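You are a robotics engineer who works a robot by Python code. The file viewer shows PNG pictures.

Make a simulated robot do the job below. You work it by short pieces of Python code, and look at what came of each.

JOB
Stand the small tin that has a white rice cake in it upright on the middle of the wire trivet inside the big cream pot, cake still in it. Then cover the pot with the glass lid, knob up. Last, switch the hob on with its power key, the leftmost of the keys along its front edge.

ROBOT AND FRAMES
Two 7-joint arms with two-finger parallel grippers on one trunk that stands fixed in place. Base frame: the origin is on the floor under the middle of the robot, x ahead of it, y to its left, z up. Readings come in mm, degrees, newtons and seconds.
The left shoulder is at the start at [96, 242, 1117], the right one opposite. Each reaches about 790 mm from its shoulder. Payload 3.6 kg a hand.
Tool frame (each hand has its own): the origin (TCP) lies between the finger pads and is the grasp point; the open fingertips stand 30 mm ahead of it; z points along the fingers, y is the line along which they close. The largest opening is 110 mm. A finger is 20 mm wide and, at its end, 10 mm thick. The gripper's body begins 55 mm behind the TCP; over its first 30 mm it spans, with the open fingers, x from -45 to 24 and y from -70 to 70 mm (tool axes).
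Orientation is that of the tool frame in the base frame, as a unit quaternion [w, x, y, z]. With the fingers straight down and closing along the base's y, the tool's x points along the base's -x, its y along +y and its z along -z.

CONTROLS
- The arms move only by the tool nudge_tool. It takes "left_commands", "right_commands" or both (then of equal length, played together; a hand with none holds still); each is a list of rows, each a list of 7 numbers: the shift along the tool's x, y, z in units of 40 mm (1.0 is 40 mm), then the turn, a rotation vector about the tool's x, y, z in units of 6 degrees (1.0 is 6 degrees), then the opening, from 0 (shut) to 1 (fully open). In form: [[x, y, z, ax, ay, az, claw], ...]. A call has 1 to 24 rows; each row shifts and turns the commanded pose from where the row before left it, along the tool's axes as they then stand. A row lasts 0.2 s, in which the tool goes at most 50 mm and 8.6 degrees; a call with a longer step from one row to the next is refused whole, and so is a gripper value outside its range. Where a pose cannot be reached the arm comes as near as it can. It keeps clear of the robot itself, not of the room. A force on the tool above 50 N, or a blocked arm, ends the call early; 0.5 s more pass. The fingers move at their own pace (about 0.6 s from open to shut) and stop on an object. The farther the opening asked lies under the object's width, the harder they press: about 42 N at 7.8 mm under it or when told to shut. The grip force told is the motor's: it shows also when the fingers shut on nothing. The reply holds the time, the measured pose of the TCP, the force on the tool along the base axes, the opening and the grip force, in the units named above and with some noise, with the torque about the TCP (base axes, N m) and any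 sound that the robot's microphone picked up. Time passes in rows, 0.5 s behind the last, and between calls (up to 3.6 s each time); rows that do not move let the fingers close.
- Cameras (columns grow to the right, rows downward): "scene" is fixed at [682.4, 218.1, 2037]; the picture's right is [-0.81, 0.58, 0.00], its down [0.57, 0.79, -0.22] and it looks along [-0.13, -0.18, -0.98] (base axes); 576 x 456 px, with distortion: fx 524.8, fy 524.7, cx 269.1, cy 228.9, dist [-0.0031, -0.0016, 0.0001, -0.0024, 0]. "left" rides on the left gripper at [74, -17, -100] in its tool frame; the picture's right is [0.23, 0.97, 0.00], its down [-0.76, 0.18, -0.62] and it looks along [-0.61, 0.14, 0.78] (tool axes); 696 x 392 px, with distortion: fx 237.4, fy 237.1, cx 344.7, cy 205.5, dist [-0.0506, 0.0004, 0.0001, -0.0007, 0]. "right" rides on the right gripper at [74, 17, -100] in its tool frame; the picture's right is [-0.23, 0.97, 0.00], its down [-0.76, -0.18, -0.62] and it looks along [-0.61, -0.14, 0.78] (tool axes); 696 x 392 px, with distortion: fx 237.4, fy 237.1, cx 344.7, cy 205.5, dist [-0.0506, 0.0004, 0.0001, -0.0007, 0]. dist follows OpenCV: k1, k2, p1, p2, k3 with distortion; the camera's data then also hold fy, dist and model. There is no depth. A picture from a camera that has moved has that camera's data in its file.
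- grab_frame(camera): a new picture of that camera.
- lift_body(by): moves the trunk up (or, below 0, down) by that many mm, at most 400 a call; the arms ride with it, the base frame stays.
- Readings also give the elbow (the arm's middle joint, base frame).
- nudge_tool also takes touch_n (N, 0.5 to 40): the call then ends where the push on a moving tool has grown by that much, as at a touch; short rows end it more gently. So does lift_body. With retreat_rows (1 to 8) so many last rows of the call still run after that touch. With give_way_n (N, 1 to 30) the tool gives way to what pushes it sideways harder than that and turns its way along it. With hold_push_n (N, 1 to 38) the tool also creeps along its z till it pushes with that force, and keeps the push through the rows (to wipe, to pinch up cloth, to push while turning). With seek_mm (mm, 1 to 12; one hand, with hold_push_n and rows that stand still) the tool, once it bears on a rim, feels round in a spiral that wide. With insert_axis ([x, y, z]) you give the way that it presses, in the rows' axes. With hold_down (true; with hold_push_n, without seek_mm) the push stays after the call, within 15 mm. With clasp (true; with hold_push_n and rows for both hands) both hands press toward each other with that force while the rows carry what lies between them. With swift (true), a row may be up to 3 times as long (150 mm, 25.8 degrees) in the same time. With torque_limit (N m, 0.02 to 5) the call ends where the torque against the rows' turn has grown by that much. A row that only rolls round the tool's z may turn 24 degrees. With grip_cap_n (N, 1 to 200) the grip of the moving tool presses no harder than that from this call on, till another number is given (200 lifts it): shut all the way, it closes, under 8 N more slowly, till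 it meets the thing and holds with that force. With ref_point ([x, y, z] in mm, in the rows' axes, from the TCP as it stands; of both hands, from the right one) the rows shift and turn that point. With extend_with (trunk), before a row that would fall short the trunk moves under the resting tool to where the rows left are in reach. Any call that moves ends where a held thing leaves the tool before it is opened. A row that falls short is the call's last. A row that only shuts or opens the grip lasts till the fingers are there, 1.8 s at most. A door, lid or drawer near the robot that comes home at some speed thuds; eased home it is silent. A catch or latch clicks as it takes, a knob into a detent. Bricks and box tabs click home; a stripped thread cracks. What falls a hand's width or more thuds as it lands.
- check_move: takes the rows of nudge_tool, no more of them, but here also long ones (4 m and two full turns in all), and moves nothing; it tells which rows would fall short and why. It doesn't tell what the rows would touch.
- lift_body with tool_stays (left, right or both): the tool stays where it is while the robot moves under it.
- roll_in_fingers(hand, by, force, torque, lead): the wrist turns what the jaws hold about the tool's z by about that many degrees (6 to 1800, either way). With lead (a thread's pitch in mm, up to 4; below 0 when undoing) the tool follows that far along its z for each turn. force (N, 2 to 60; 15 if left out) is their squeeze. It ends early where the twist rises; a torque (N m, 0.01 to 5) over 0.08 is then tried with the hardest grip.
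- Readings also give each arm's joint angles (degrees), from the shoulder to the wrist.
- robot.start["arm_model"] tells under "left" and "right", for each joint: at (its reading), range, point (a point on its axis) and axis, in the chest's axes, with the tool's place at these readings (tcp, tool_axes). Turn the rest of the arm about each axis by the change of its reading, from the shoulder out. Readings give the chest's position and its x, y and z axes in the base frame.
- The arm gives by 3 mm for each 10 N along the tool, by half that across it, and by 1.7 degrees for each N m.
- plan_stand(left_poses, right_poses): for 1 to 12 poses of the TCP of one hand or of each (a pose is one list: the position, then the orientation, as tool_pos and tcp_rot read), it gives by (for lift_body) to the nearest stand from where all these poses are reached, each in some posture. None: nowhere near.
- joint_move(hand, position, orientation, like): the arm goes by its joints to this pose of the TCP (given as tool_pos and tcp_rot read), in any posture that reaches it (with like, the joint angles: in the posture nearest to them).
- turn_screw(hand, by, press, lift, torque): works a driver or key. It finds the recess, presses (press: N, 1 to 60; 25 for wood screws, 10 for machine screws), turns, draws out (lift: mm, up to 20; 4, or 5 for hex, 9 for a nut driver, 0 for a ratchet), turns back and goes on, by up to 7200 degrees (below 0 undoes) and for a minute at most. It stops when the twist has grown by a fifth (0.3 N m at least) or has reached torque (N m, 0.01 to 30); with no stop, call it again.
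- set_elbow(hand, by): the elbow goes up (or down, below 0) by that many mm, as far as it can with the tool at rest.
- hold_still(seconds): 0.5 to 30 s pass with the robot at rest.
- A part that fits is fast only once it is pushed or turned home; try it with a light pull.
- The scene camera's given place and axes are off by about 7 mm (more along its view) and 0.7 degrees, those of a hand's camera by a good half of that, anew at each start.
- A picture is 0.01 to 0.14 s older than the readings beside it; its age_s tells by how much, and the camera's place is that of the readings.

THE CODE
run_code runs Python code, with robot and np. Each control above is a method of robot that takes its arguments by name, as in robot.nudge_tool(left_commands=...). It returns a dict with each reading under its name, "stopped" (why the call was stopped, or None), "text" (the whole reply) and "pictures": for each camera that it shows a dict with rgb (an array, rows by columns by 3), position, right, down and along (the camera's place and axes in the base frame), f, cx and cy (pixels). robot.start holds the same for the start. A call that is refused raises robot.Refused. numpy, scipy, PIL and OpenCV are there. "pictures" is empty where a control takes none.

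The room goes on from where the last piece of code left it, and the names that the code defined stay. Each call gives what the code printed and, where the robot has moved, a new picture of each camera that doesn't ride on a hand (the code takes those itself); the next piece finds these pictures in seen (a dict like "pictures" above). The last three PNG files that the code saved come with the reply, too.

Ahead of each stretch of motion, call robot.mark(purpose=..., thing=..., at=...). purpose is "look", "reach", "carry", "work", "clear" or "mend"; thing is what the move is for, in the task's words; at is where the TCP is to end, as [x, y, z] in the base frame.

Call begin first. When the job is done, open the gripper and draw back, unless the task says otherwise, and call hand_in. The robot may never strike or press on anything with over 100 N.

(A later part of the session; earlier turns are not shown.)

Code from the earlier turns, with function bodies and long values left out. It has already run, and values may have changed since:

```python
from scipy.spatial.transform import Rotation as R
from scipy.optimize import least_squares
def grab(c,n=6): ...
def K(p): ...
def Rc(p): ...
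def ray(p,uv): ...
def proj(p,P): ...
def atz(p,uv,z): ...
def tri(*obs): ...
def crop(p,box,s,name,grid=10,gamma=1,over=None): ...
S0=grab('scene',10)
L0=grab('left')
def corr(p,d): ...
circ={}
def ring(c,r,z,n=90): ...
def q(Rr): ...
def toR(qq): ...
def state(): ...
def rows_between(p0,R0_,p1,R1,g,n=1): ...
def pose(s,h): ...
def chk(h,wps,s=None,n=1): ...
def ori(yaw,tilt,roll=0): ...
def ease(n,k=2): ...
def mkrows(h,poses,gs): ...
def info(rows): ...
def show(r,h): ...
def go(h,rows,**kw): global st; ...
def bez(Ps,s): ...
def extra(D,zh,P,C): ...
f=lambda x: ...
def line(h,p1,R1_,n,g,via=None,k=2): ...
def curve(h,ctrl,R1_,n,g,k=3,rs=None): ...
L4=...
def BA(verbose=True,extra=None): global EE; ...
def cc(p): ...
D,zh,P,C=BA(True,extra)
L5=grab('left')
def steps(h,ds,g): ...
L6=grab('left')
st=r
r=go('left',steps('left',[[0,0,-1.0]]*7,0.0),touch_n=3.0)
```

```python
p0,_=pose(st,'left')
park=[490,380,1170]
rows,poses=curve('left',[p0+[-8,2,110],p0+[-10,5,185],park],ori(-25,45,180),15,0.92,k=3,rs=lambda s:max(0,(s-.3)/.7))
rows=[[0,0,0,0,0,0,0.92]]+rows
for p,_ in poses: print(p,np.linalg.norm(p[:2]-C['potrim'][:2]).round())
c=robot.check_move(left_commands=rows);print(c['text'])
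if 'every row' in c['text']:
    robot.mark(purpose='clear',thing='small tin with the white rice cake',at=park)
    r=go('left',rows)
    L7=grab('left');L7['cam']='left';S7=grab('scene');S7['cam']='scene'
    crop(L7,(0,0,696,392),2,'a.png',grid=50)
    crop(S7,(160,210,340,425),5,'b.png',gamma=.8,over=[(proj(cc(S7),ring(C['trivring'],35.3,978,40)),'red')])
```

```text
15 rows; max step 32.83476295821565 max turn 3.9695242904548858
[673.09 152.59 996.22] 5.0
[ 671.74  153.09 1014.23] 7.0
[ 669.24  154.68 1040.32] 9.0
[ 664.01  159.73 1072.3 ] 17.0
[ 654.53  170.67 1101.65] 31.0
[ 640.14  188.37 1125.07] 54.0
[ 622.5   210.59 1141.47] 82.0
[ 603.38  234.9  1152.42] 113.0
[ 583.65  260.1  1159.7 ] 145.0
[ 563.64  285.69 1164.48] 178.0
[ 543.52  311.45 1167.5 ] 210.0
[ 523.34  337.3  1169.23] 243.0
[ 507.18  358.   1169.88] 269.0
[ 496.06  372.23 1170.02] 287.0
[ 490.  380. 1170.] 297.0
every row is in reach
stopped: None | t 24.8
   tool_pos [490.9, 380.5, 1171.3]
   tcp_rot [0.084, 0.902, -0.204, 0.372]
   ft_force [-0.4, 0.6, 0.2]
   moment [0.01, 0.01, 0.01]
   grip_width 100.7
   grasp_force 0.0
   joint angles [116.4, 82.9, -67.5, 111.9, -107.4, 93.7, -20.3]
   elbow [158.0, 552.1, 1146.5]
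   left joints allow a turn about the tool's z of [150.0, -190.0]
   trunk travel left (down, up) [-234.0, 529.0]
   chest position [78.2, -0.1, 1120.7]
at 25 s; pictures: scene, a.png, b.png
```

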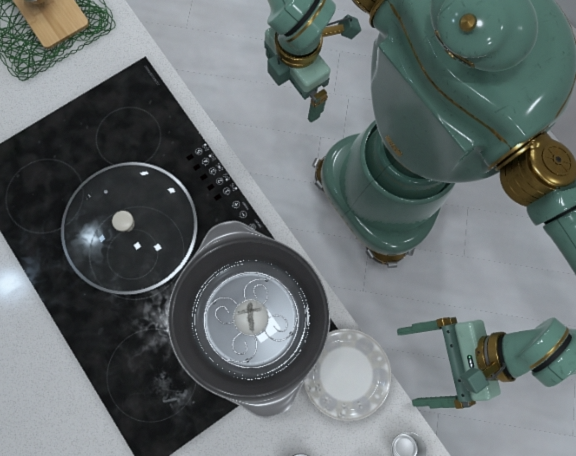

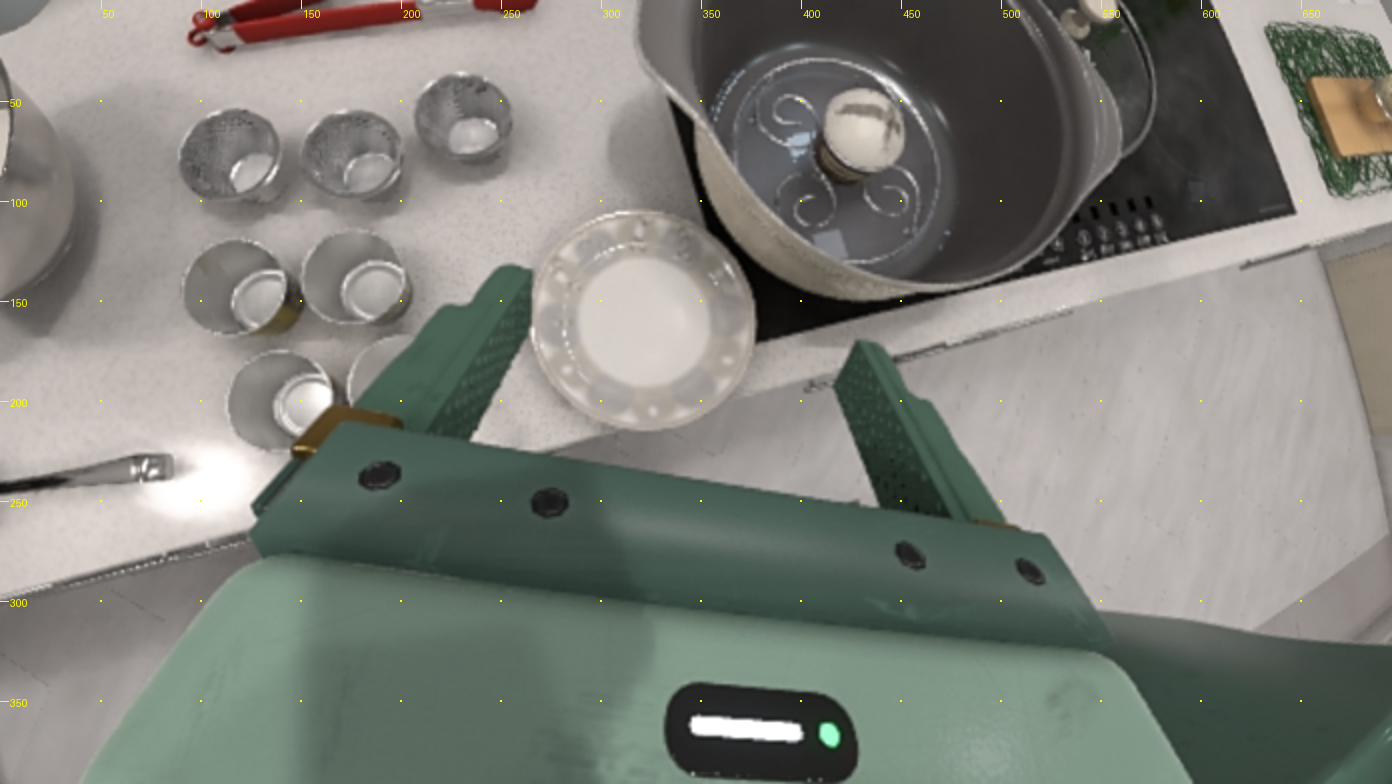

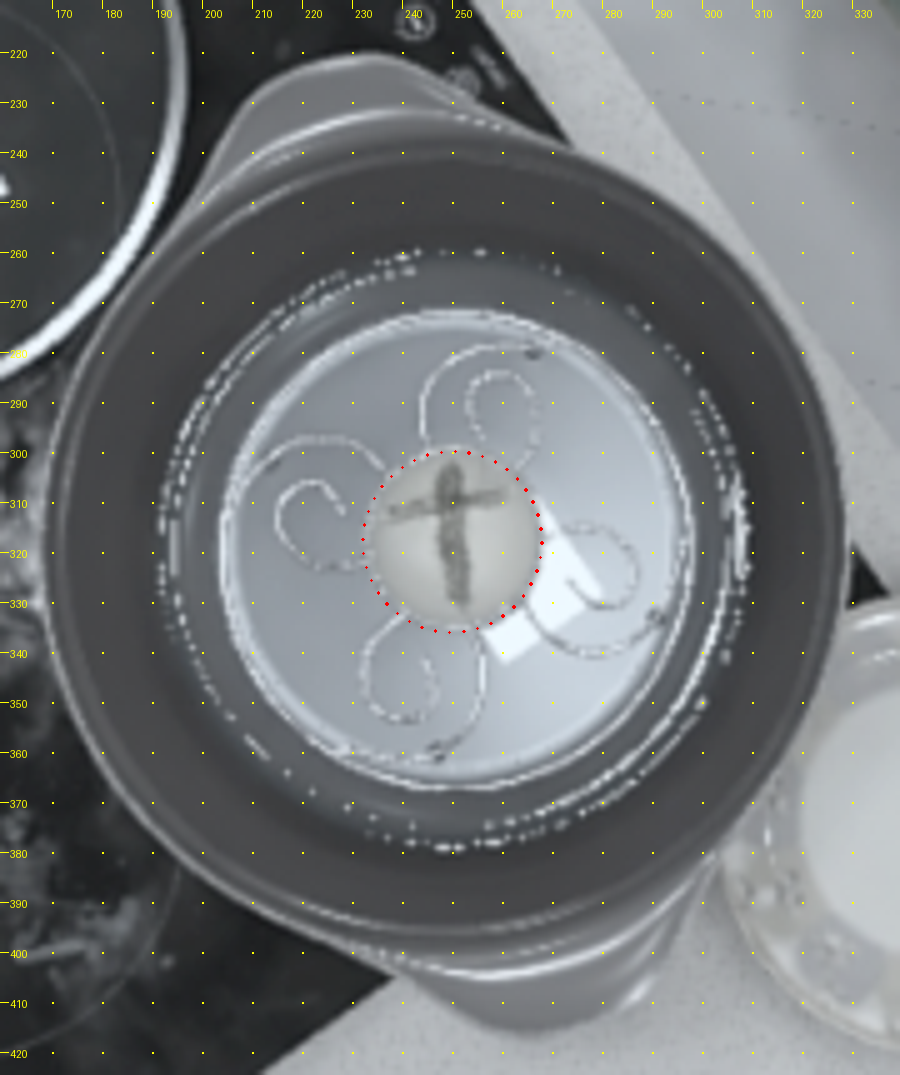

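```python
RK=ori(8,45,180); zk=RK.apply([0,0,1]); disc=np.array([779.5,-161.5,974])
pre=disc-zk*80
p0,_=pose(st,'right')
poses=[(bez([p0,[620,-175,1160],pre],s),ori(8*s,45*s,180*s)) for s in ease(24,3)]
rows=mkrows('right',poses,list(np.interp(range(24),[0,12,20],[1,1,.7])));info(rows)
c=robot.check_move(right_commands=rows);print(c['text'])
if 'every row' in c['text']:
    robot.mark(purpose='reach',thing='knob of the glass lid',at=[float(x) for x in disc-zk*10])
    r=go('right',rows)
    R5=grab('right');R5['cam']='right'
    crop(R5,(0,0,696,392),2,'a.png',grid=50,over=[(proj(cc(R5),ring(C[n],C[n][3],C[n][2],60)),'red') for n in ('lid','knobtop','potrim')]+[(proj(cc(R5),list(P.values())),'cyan')])
```

```text
24 rows; max step 21.50480094366808 max turn 8.436843036651712
every row is in reach
stopped: None | t 30.5
   tool_pos [724.6, -170.5, 1032.9]
   tcp_rot [-0.028, 0.922, 0.065, 0.381]
   ft_force [0.1, 0.6, 0.2]
   moment [-0.03, 0.02, -0.03]
   grip_width 76.9
   grasp_force 0.0
   joint angles [96.4, 29.9, -70.8, 78.8, -150.1, 82.2, 16.8]
   elbow [381.2, -375.8, 1097.4]
   right joints allow a turn about the tool's z of [160.0, -210.0]
   trunk travel left (down, up) [-234.0, 529.0]
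   chest position [77.4, 0.7, 1121.9]
at 31 s; pictures: scene, a.png
```

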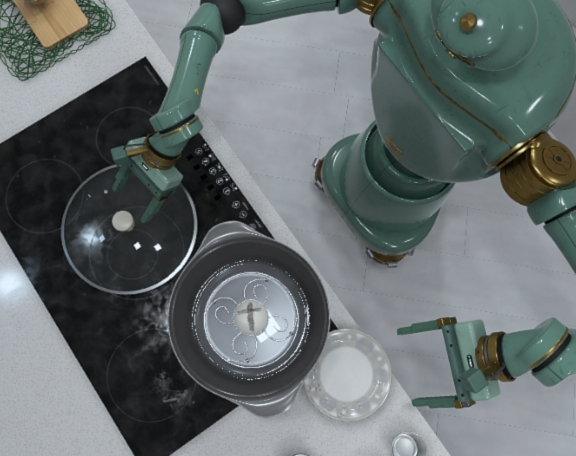

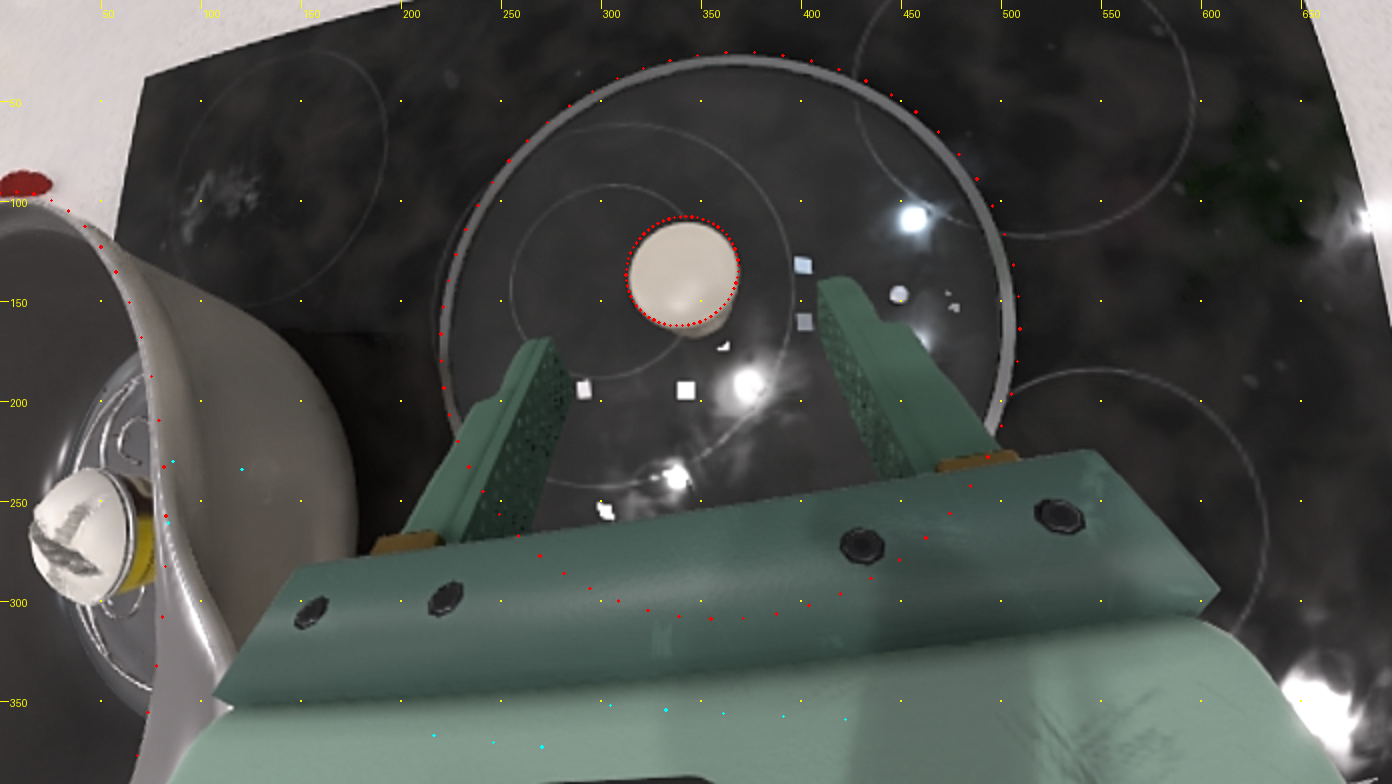

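```python
from scipy.ndimage import map_coordinates
def edge_pts(p,c,r,z,angs,w=4,sign=-1):
    g=p['rgb'].astype(float).mean(2); out=[]; q_=cc(p)
    for a in np.radians(angs):
        rr=np.linspace(r-w,r+w,81); uv=proj(q_,np.c_[c[0]+rr*np.cos(a),c[1]+rr*np.sin(a),np.full(81,z)])
        v=map_coordinates(g,[uv[:,1],uv[:,0]],order=3); i=np.argmax(sign*np.gradient(v)) if sign else np.argmax(v); out.append(tuple(uv[i].round(2)))
    return out
kp=edge_pts(R5,C['knobtop'],21.7,980,[0,30,60,90,120,-30,-60,-90])
lp=edge_pts(R5,C['lid'],146,923,[0,20,40,60,80,-20,-40,-60,-80,-100])
circ['knobtop'][0].append((R5,kp));circ['lid'][0].append((R5,lp))
circ['trivring'][0].append((L6,edge_pts(L6,C['trivring'],96,937,[25,50,70,90,110,-20,-30,-70,-90,-110,-130],sign=0)))
D,zh,P,C=BA(True,extra)
crop(L5,(0,0,696,392),2,'a.png',grid=20,gamma=.6,over=[(proj(cc(L5),ring(C['potrim'],140,1025,60)),'red')])
crop(L7,(300,0,600,165),4,'b.png',grid=20,gamma=.7,over=[(proj(cc(L7),ring(C['potrim'],140,1025,60)),'red')])
crop(R5,(290,90,400,190),8,'c.png',over=[(proj(cc(R5),ring(C[n],C[n][3],C[n][2],60)),'red') for n in ('knobtop','knobbase')])
```

```text
{'scene': array([-1.27, -5.51, 10.96,  0.05, -0.17,  0.79]), 'left': array([ 0.29,  3.09, -2.  ,  0.24,  0.26, -0.14]), 'right': array([ 1.15,  0.92,  4.27,  0.11, -0.23,  0.04])} 917.1007223852998 2.012186762024533
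k0 [ 585.66 -222.96  917.09] [1.08 1.05 2.02] 0.5
k1 [ 585.64 -194.66  917.1 ] [1.04 0.99 2.02] 0.3
k2 [ 585.72 -166.64  917.09] [1.13 0.98 2.02] 0.3
k3 [ 585.73 -138.61  917.09] [1.1  0.94 2.02] 0.4
k4 [ 586.05 -110.43  917.09] [1.08 0.89 2.02] 0.4
k5 [562.41 -73.72 917.12] [1.02 0.85 2.02] 0.6
k6 [562.14 -46.74 917.12] [0.99 0.85 2.02] 1.0
corner [ 533.75 -491.26  915.38] [1.55 2.26 2.53] 1.2
power [562.13 -11.46 917.12] [1.08 0.91 2.02] 0.6
cross [535.16 353.35 971.72] [1.18 1.15 2.78] 0.6
triv [674.57 152.15 940.21] [1.23 0.96 2.98] 0.3
spA [705.34 113.3  927.95] [ 1.    1.66 10.6 ] 0.4
spB [710.45 180.21 922.91] [0.92 0.98 9.06] 0.7
trivring [675.03 150.64 938.98  96.15] [0.72 0.64 1.97 0.39] 8.0
potrim [ 675.85  148.24 1035.85  151.45] [1.29 1.44 2.12 1.1 ] 1.2
lid [ 778.66 -161.91  922.84  146.65] [1.25 0.9  2.06 0.66] 1.0
tintop [541.74 363.93 955.49  35.29] [0.75 0.76 1.95 0.23] 1.3
plate [577.96 350.35 928.96  90.01] [0.77 0.75 1.97 0.37] 2.0
knobtop [ 778.8  -162.29  978.78   21.5 ] [1.04 0.83 1.88 0.21] 1.4
knobbase [ 778.57 -161.52  948.86   17.62] [1.14 1.81 2.36 0.4 ] 1.2
[ 0.59 -0.41  0.51  0.53 -0.13 -0.59]
at 31 s; pictures: a.png, b.png, c.png
```

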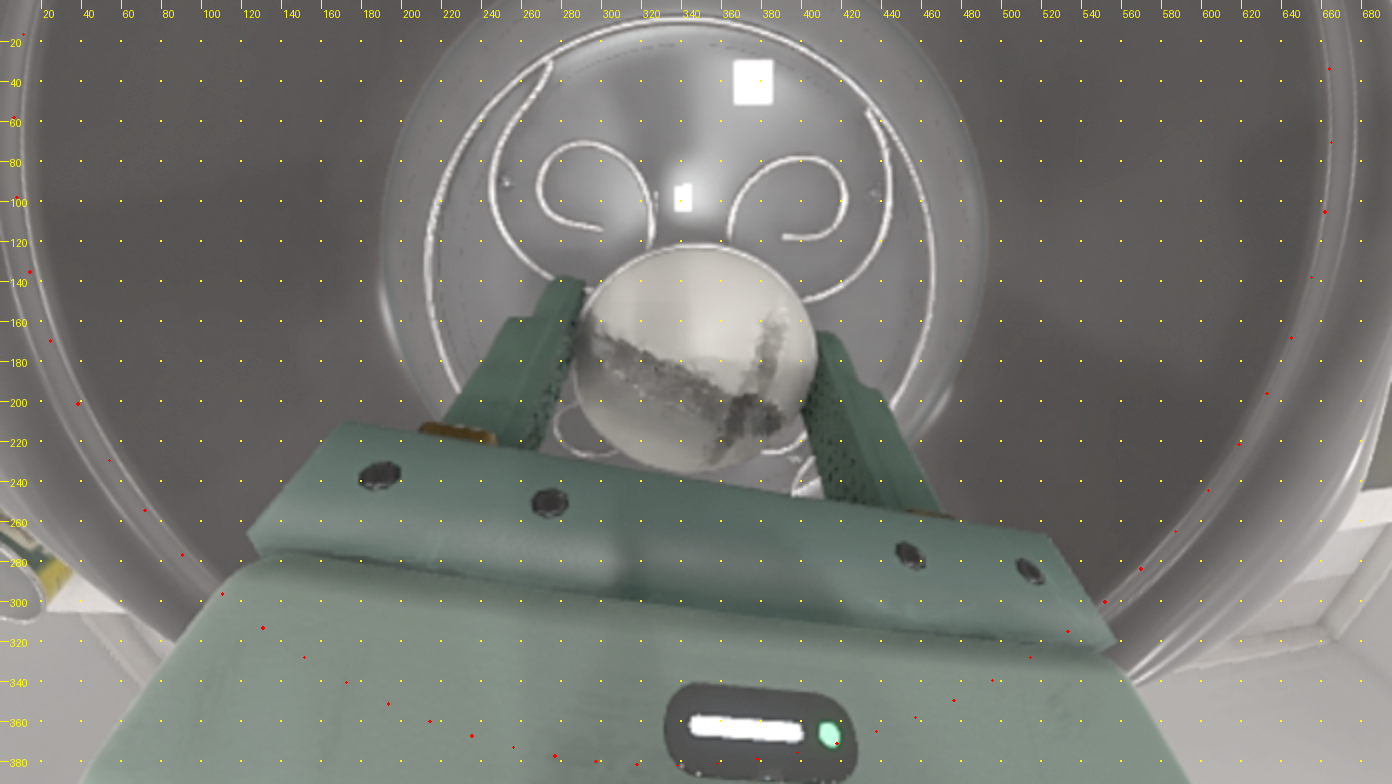

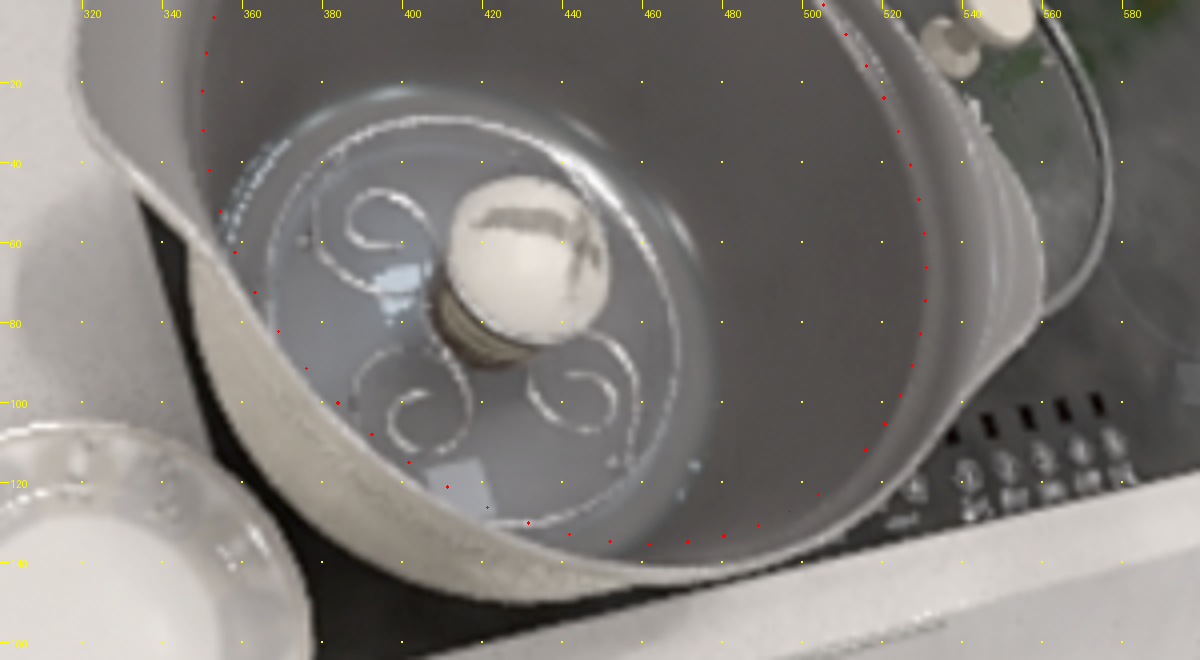

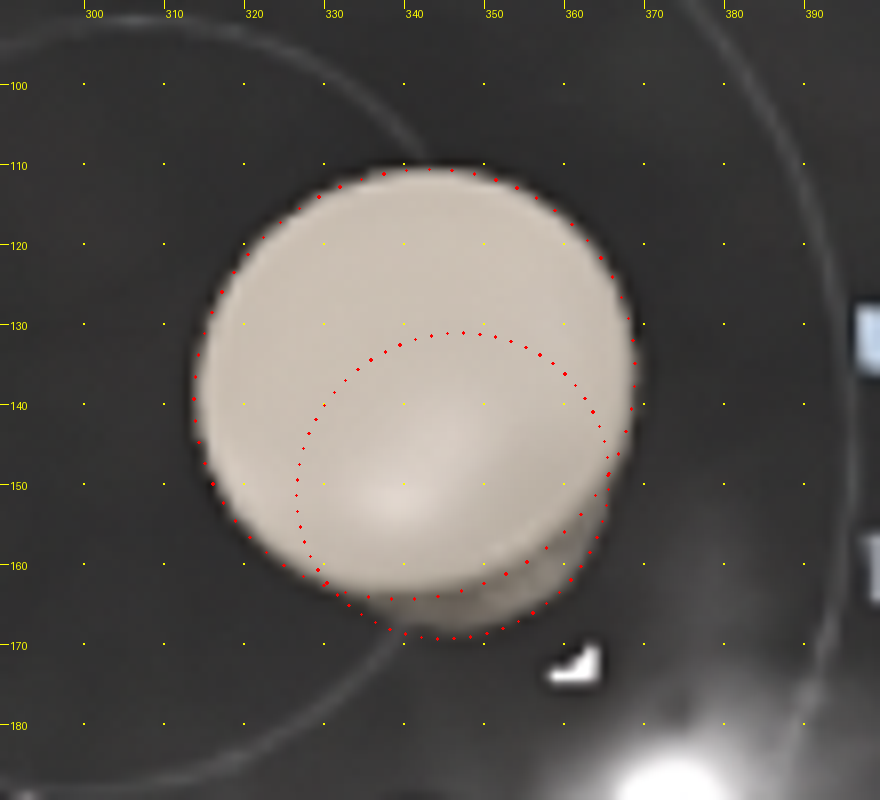

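```python
disc=np.array([778.4,-162.3,974]); gp=disc-zk*10
r=go('right',line('right',gp,RK,8,0.62))
R6=grab('right');R6['cam']='right'
print(gp)
crop(R6,(220,100,480,280),4,'a.png',grid=20,over=[(proj(cc(R6),ring(C[n],C[n][3],C[n][2],60)),'red') for n in ('knobtop',)])
```

```text
8 rows; max step 11.20246469871182 max turn 0.03002307801650983
stopped: None | t 32.4
   tool_pos [771.0, -162.1, 980.7]
   tcp_rot [-0.026, 0.921, 0.066, 0.383]
   ft_force [-0.4, 1.0, 0.6]
   moment [0.01, 0.0, -0.01]
   grip_width 68.0
   grasp_force 0.1
   joint angles [94.1, 22.3, -73.5, 62.2, -146.6, 69.8, 15.4]
   elbow [392.7, -332.6, 1084.5]
   right joints allow a turn about the tool's z of [170.0, -210.0]
   trunk travel left (down, up) [-234.0, 529.0]
   chest position [76.7, -0.6, 1120.6]
[ 771.4  -163.28  981.07]
at 32 s; pictures: scene, a.png
```

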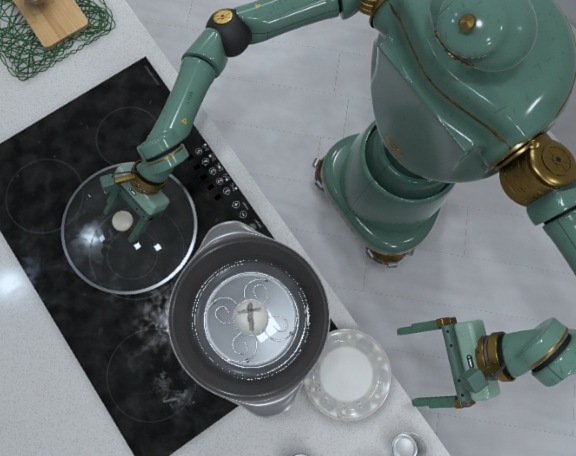

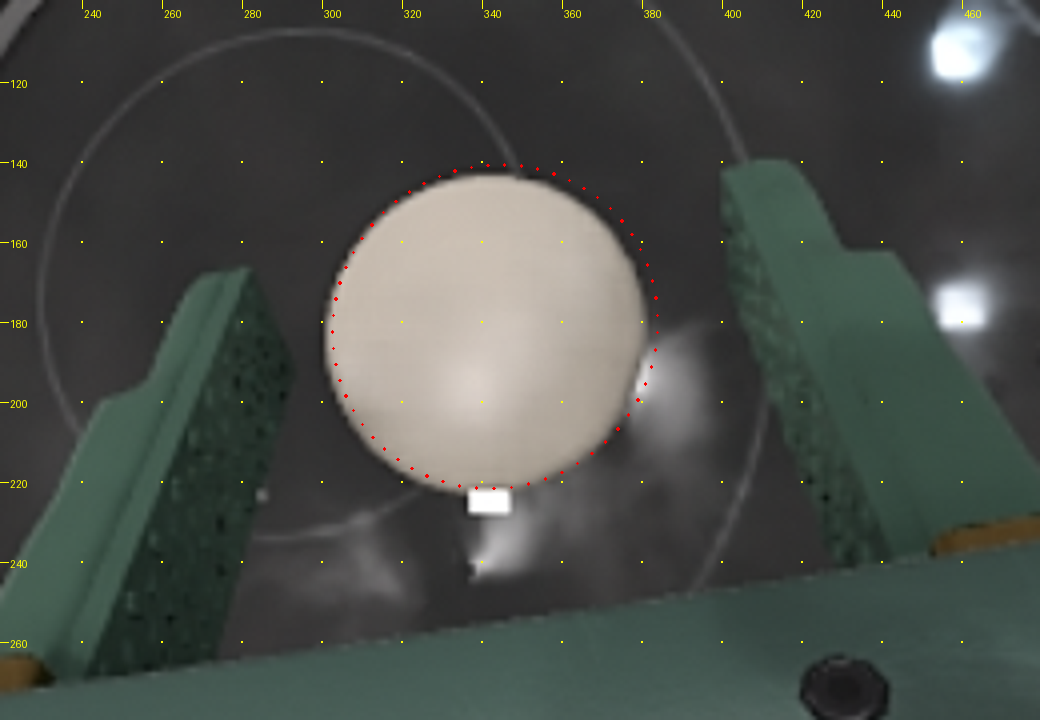

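```python
r=go('right',[[0,0,0,0,0,0,0.0]],grip_cap_n=200)
R7=grab('right');R7['cam']='right';pK,RKm=pose(st,'right')
crop(R7,(0,0,696,392),2,'a.png',grid=50,over=[(proj(cc(R7),ring(C[n],C[n][3],C[n][2],60)),'red') for n in ('knobtop','lid')])
```

```text
stopped: None | t 33.4
   tool_pos [771.5, -161.9, 980.9]
   tcp_rot [-0.025, 0.922, 0.066, 0.381]
   ft_force [-1.0, 3.0, 0.0]
   moment [-0.01, -0.01, -0.05]
   grip_width 41.4
   grasp_force 42.4
   joint angles [94.1, 22.2, -73.4, 62.0, -146.5, 69.8, 15.3]
   elbow [392.7, -332.6, 1084.5]
   right_mean force [-0.43, 0.49, 0.04]
   right joints allow a turn about the tool's z of [170.0, -210.0]
   trunk travel left (down, up) [-234.0, 529.0]
   chest position [76.8, -0.4, 1120.6]
at 33 s; pictures: scene, a.png
```

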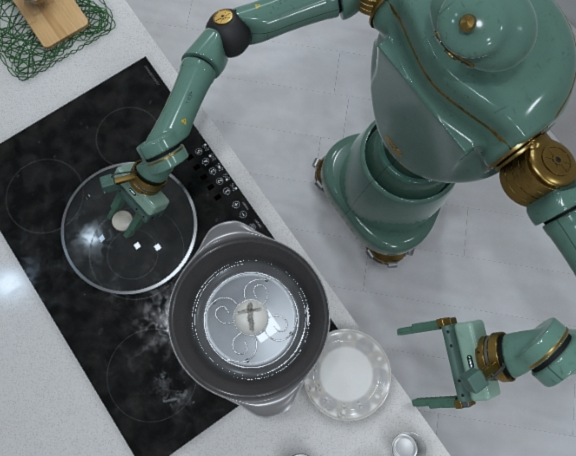

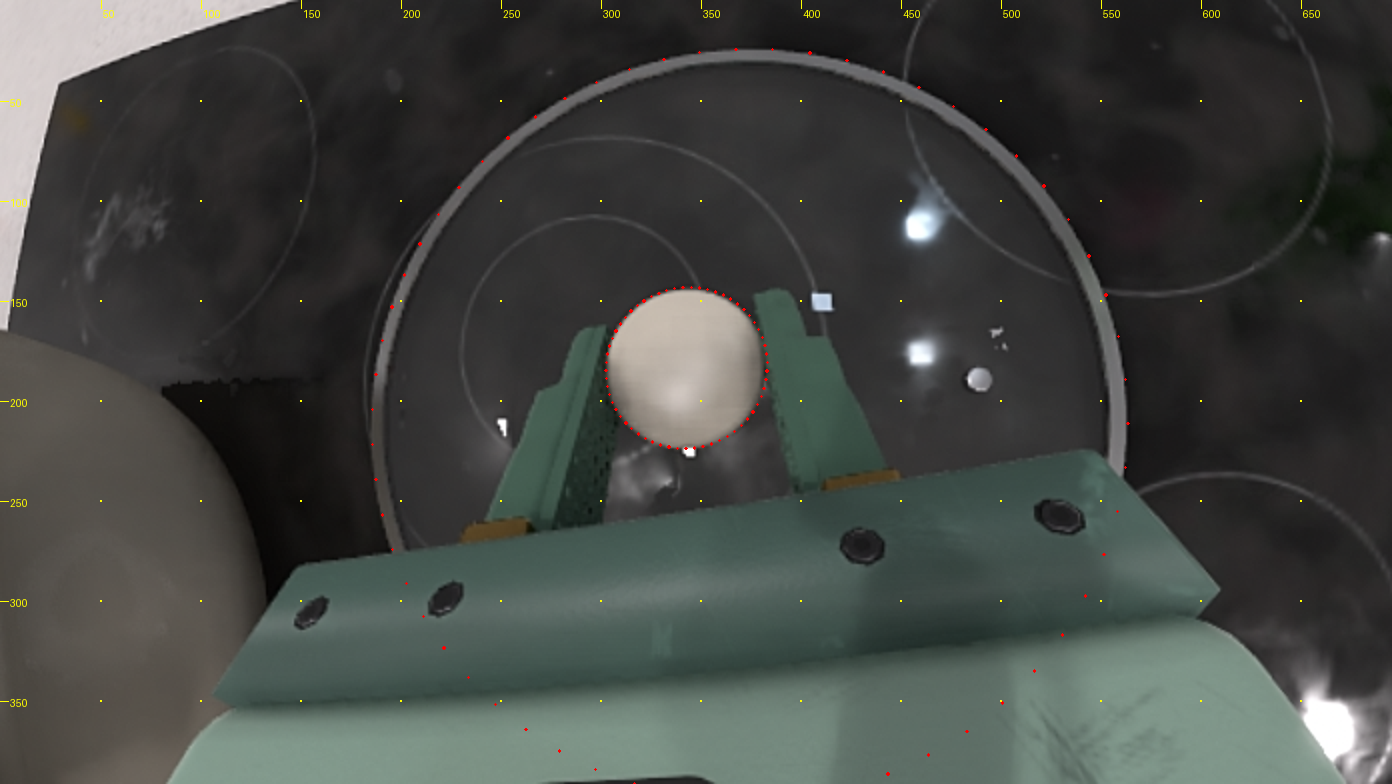

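```python
RP=R.from_euler('z',24,degrees=True)*RK
robot.mark(purpose='carry',thing='glass lid',at=[669.6,145.3,1086])
rows=line('right',[767,-163,1125],RK,10,0.0,k=3)
c=robot.check_move(right_commands=rows);print(c['text'])
r=go('right',rows)
R8=grab('right');R8['cam']='right'
def held(n,s=None):
    p,Ra=pose(s or st,'right'); return p+(Ra*RKm.inv()).apply(ring(C[n],C[n][3],C[n][2],60)-pK)
crop(R8,(0,0,696,392),2,'a.png',grid=50,over=[(proj(cc(R8),held(n)),'red') for n in ('knobtop','lid')]+[(proj(cc(R8),ring(C['potrim'],151.4,1036,60)),'cyan')])
```

```text
10 rows; max step 19.749923691808146 max turn 0.03836578047130896
every row is in reach
stopped: None | t 35.9
   tool_pos [768.2, -162.9, 1125.1]
   tcp_rot [-0.026, 0.921, 0.065, 0.384]
   ft_force [1.1, 0.7, -8.4]
   moment [0.0, 0.07, -0.01]
   grip_width 41.4
   grasp_force 41.6
   joint angles [109.8, 19.6, -73.2, 55.8, -139.8, 82.5, 4.7]
   elbow [395.4, -322.7, 1161.7]
   right joints allow a turn about the tool's z of [180.0, -180.0]
   trunk travel left (down, up) [-234.0, 529.0]
   chest position [78.1, -0.3, 1120.1]
at 36 s; pictures: scene, a.png
```

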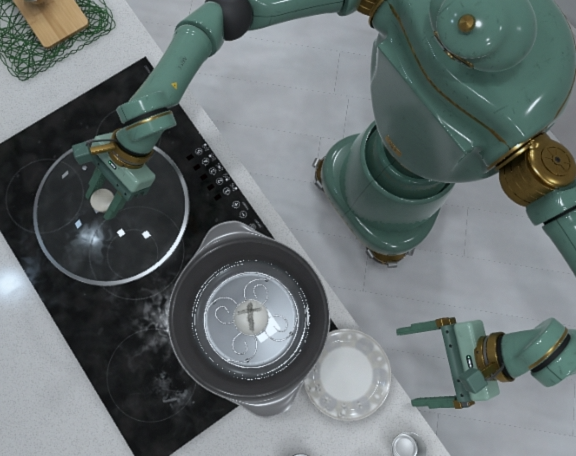

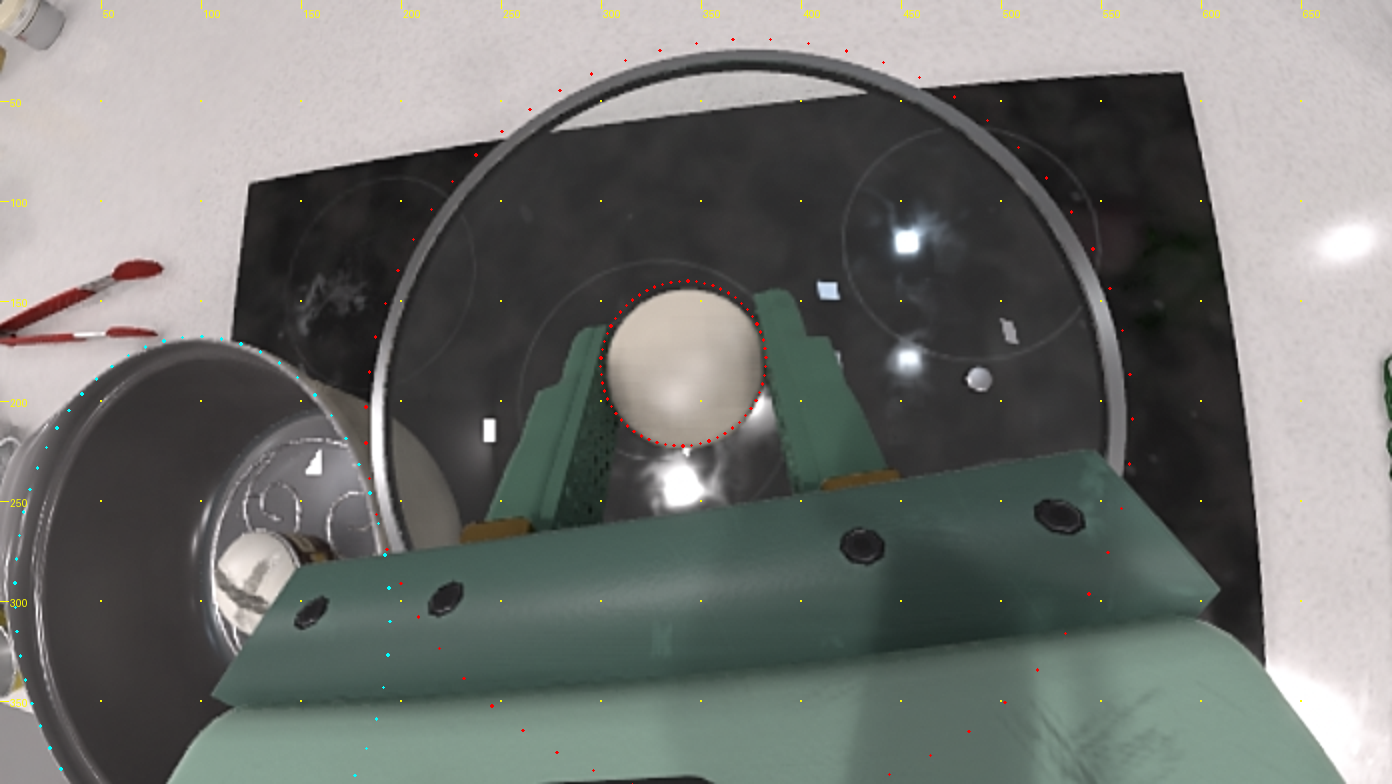

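```python
rows,poses=curve('right',[[764,-150,1152],[680,112,1150],[669.6,145.3,1122]],RP,17,0.0,k=4)
c=robot.check_move(right_commands=rows);print(c['text'])
if 'every row' in c['text']:
    r=go('right',rows)
    R9=grab('right');R9['cam']='right';S9=grab('scene');S9['cam']='scene';L9=grab('left');L9['cam']='left'
    ov=lambda p:[(proj(cc(p),held('lid')),'red'),(proj(cc(p),ring(C['potrim'],151.4,1036,60)),'cyan')]
    crop(R9,(0,0,696,392),2,'a.png',grid=50,over=ov(R9))
    crop(S9,(150,205,345,425),5,'b.png',over=ov(S9),gamma=.8)
    crop(L9,(300,0,620,180),4,'c.png',grid=20,over=ov(L9))
```

```text
17 rows; max step 24.747416311016014 max turn 1.7999870505531144
every row is in reach
stopped: None | t 39.6
   tool_pos [669.4, 144.4, 1124.2]
   tcp_rot [-0.104, 0.889, 0.253, 0.368]
   ft_force [-1.0, 0.3, -7.4]
   moment [-0.03, 0.05, -0.04]
   grip_width 41.4
   grasp_force 42.0
   joint angles [112.3, -11.6, -74.1, 47.6, -136.1, 79.2, 7.3]
   elbow [391.4, -152.4, 1180.5]
   right joints allow a turn about the tool's z of [170.0, -180.0]
   trunk travel left (down, up) [-234.0, 529.0]
   chest position [78.9, 0.0, 1119.3]
at 40 s; pictures: scene, a.png, b.png, c.png
```

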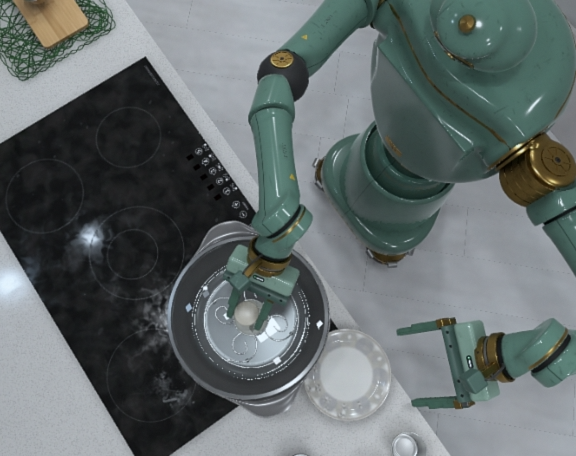

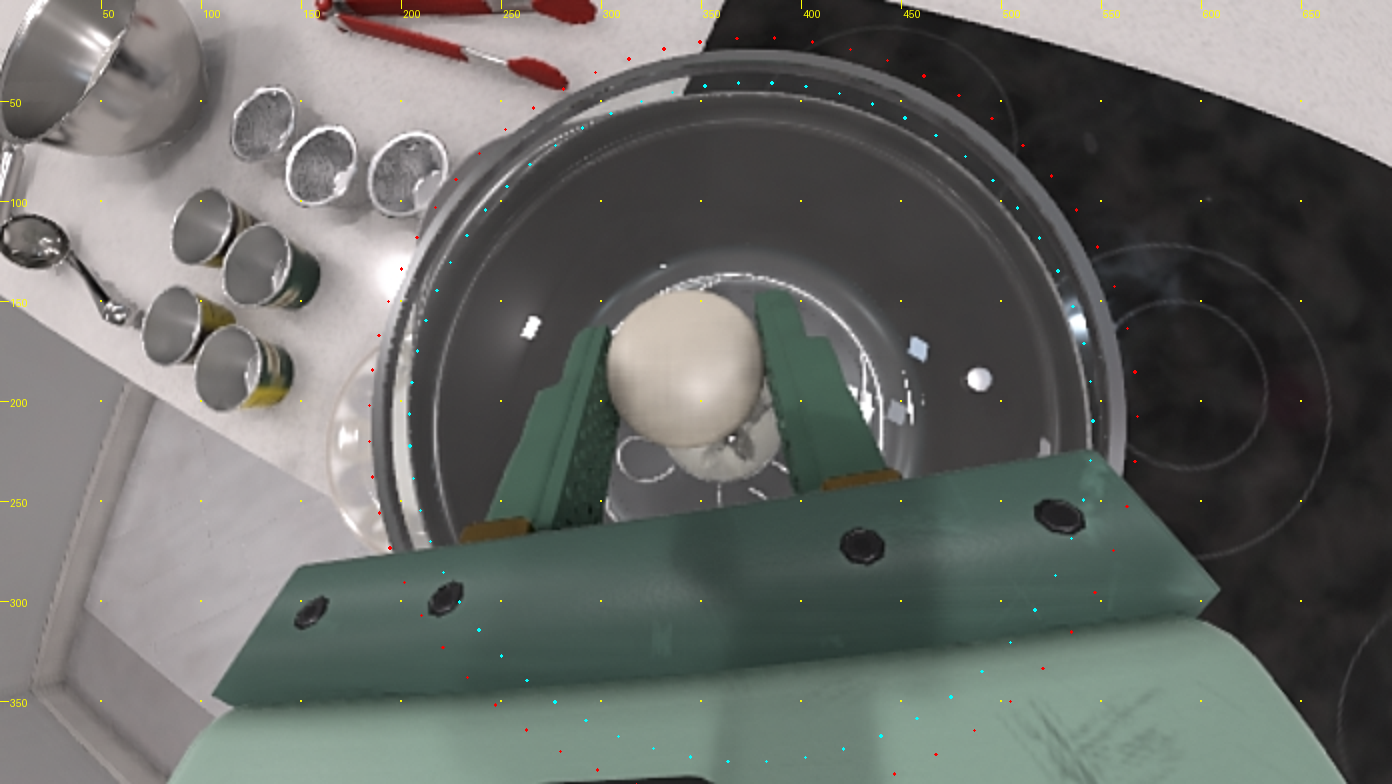

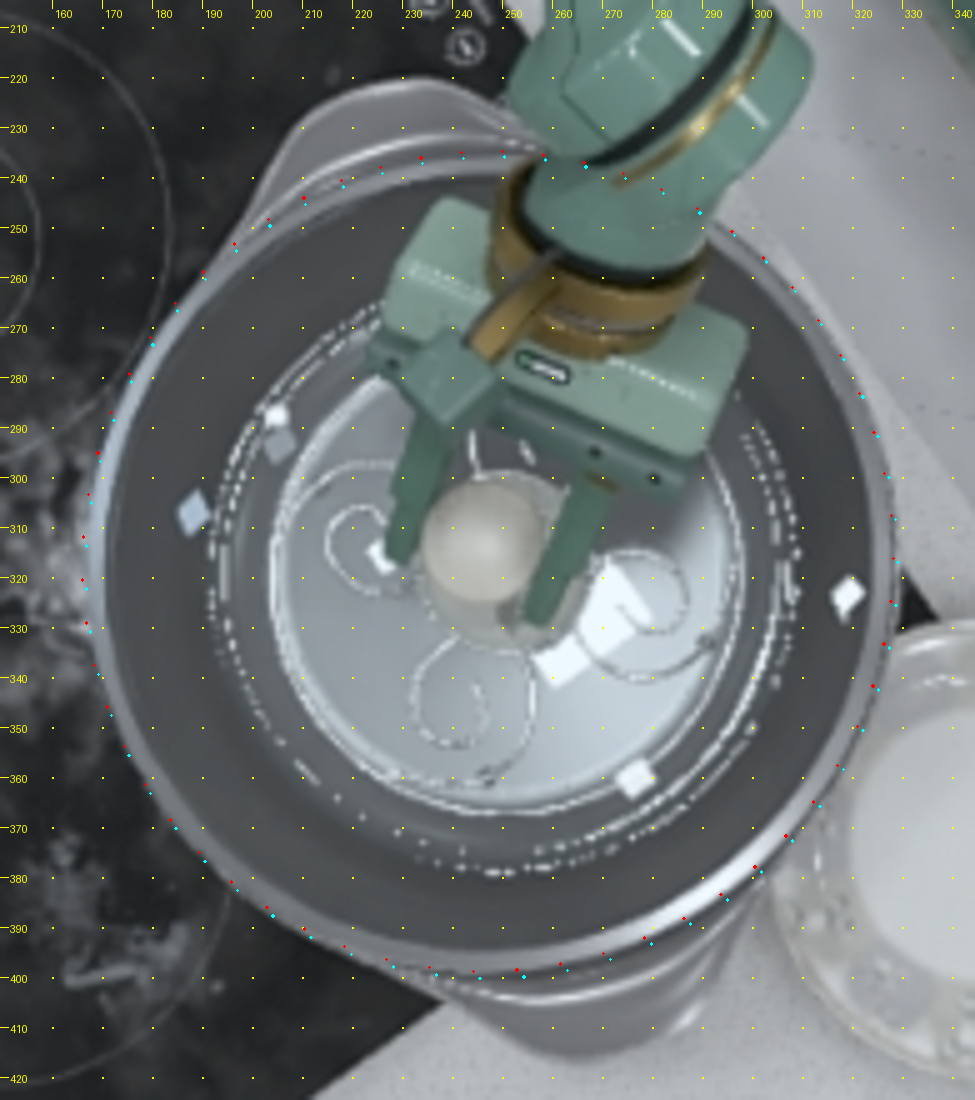

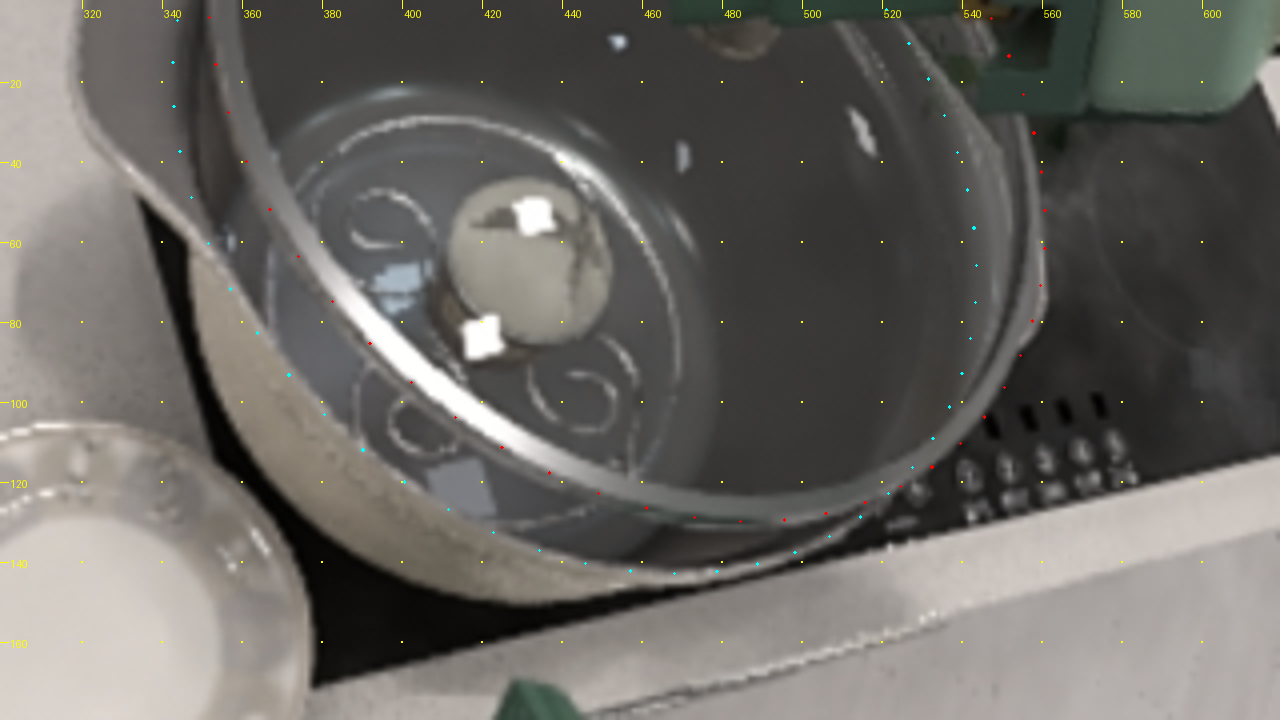

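```python
def fitc(p,uvs,z=None,r=None,x0=(676,149)):
    q_=cc(p)
    def f(x):
        zz=x[2] if z is None else z; rr=x[2] if z is not None else r
        return [np.linalg.norm(atz(q_,uv,zz)[:2]-x[:2])-rr for uv in uvs]
    s=least_squares(f,[*x0,1040 if z is None else 145],loss='soft_l1',f_scale=.5); return s.x,np.abs(s.fun).round(1)
lidR=[(375,23.8),(300,40),(240,81),(201,140),(185.5,215),(193,268),(450,38.5),(510,82),(550,146),(563,210)]
print('lid R7',fitc(R7,lidR,r=146.65,x0=(778,-162)))
print('lid R9',fitc(R9,lidR,r=146.65))
led=edge_pts(R9,[674,148],141,1022,np.arange(-50,130,12),w=4,sign=0)
print('ledge R9',fitc(R9,led,z=1022))
tv=edge_pts(R9,[674,149],96,937,np.arange(-55,45,12),w=5,sign=0)
print('triv R9',fitc(R9,tv,z=937))
print('ledge L5',fitc(L5,edge_pts(L5,[675,149],140,1025,[60,70,80,90,100,110,120,130,-90,-100,-110,-120,-130,-140,-150],w=2.5,sign=0),z=1024))
print('lid S9',fitc(S9,[(166.3,318),(172,290),(188,261),(176,360),(200,385.5),(230,397.5),(265,397.5),(295,384),(317,357),(328,320),(322,287),(305,260),(230,236.5)],z=1064))
print('knob S9',atz(cc(S9),(246.2,312.6),1121),'knob S0',atz(cc(S0),(122,220.4),978.8))
print('rim S0',fitc(S0,circ['potrim'][0][0][1],z=1036))
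crop(R9,(170,10,580,290),3,'a.png',grid=20,over=[(lidR,'red'),(led,'cyan'),(tv,'lime')])
```

```text
lid R7 (array([ 778.68, -161.43,  922.55]), array([0.5, 0.1, 0. , 0.6, 0.1, 0.5, 0.9, 0.6, 0.7, 0.3]))
lid R9 (array([ 673.21,  148.44, 1062.75]), array([0.5, 0.1, 0. , 0.6, 0.1, 0.5, 0.9, 0.6, 0.7, 0.3]))
ledge R9 (array([673.26, 148.6 , 144.17]), array([0.5, 0.5, 0.6, 0.1, 0.3, 0.1, 0.2, 0.2, 0. , 1.1, 0.6, 0.3, 0.2, 0. , 0.1]))
triv R9 (array([671.04, 152.22,  97.87]), array([0.3, 2.5, 0.2, 0. , 0.1, 0.1, 0.6, 0.8, 0.1]))
ledge L5 (array([670.63, 148.91, 141.24]), array([0.2, 0.5, 1.4, 2.2, 1.2, 1.6, 1. , 0.1, 2.8, 2.2, 1.3, 1.5, 0.4, 0.1, 0.7]))
lid S9 (array([677.37, 148.02, 147.16]), array([1.6, 2.8, 0.4, 0.9, 0.2, 1.1, 0.2, 1.3, 0.7, 0.4, 0.5, 0.2, 1.6]))
knob S9 [ 676.15  148.01 1121.  ] knob S0 [ 779.01 -161.43  978.8 ]
rim S0 (array([675.4 , 148.87, 151.5 ]), array([2.7, 0.9, 2.3, 4.3, 1.6, 0.4, 1.2, 0.1, 0.8, 0.1]))
at 40 s; pictures: a.png
```

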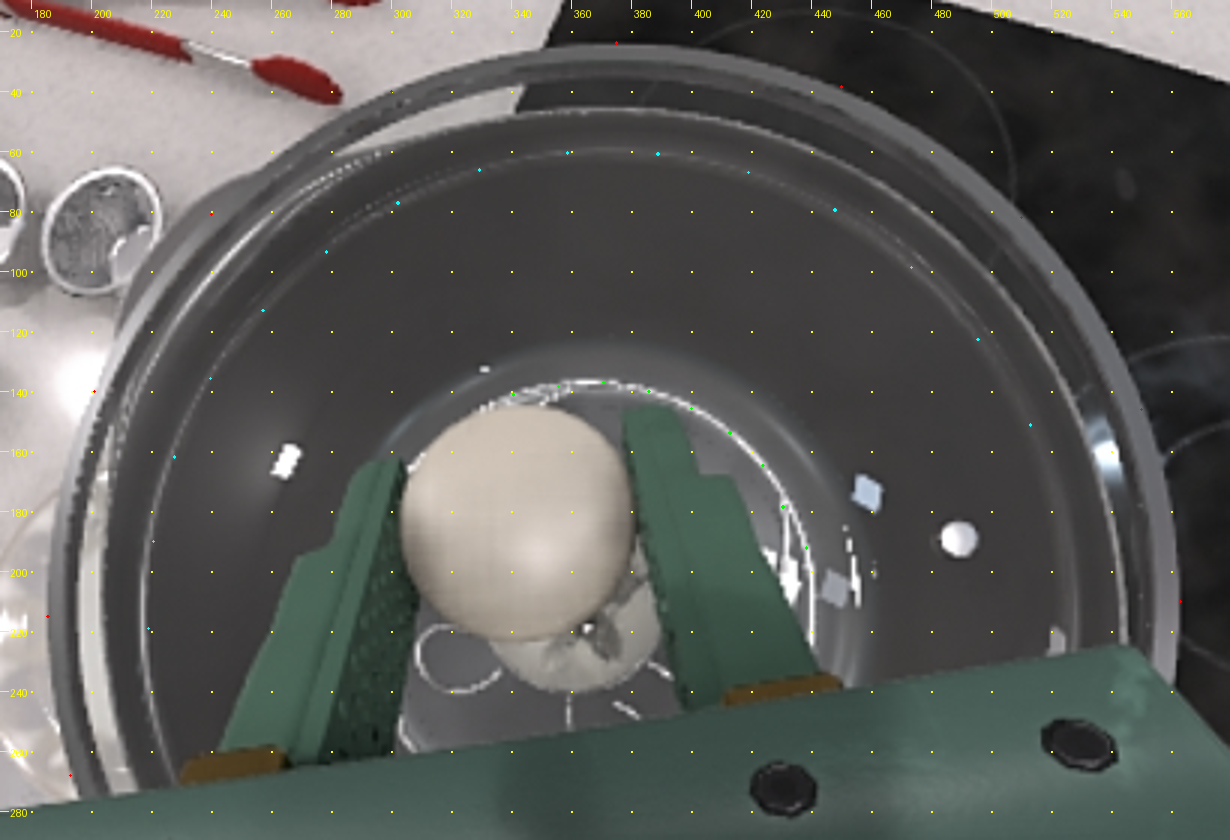

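```python
r=go('right',steps('right',[[-0.2,0.18,-4.5]]*4+[[0,0,-3]]*2+[[0,0,-1.5]]*16,0.0),touch_n=8.0)
R10=grab('right');R10['cam']='right';S10=grab('scene');S10['cam']='scene';L10=grab('left');L10['cam']='left'
crop(R10,(170,10,580,290),3,'a.png',grid=0)
crop(S10,(150,205,345,425),5,'b.png',gamma=.8)
crop(L10,(300,0,620,180),4,'c.png',grid=20)
```

```text
stopped: stopped in row 16 (right hand): the force on the tool changed by as much as was asked; the commanded pose now lies on the row's line, as far along as the tool got | t 43.4
   tool_pos [667.7, 146.3, 1088.7]
   tcp_rot [-0.105, 0.888, 0.254, 0.369]
   ft_force [0.6, -0.7, -7.0]
   moment [-0.01, -0.02, -0.01]
   grip_width 41.4
   grasp_force 42.2
   joint angles [107.3, -10.3, -73.6, 52.0, -141.2, 78.2, 10.3]
   elbow [398.1, -157.1, 1152.2]
   right joints allow a turn about the tool's z of [170.0, -190.0]
   trunk travel left (down, up) [-234.0, 529.0]
   chest position [78.6, -0.3, 1119.4]
   stopped in row 16 (right hand) the force on the tool changed by as much as was asked; the commanded pose now lies on the row's line, as far along as the tool got
at 43 s; pictures: scene, a.png, b.png, c.png
```

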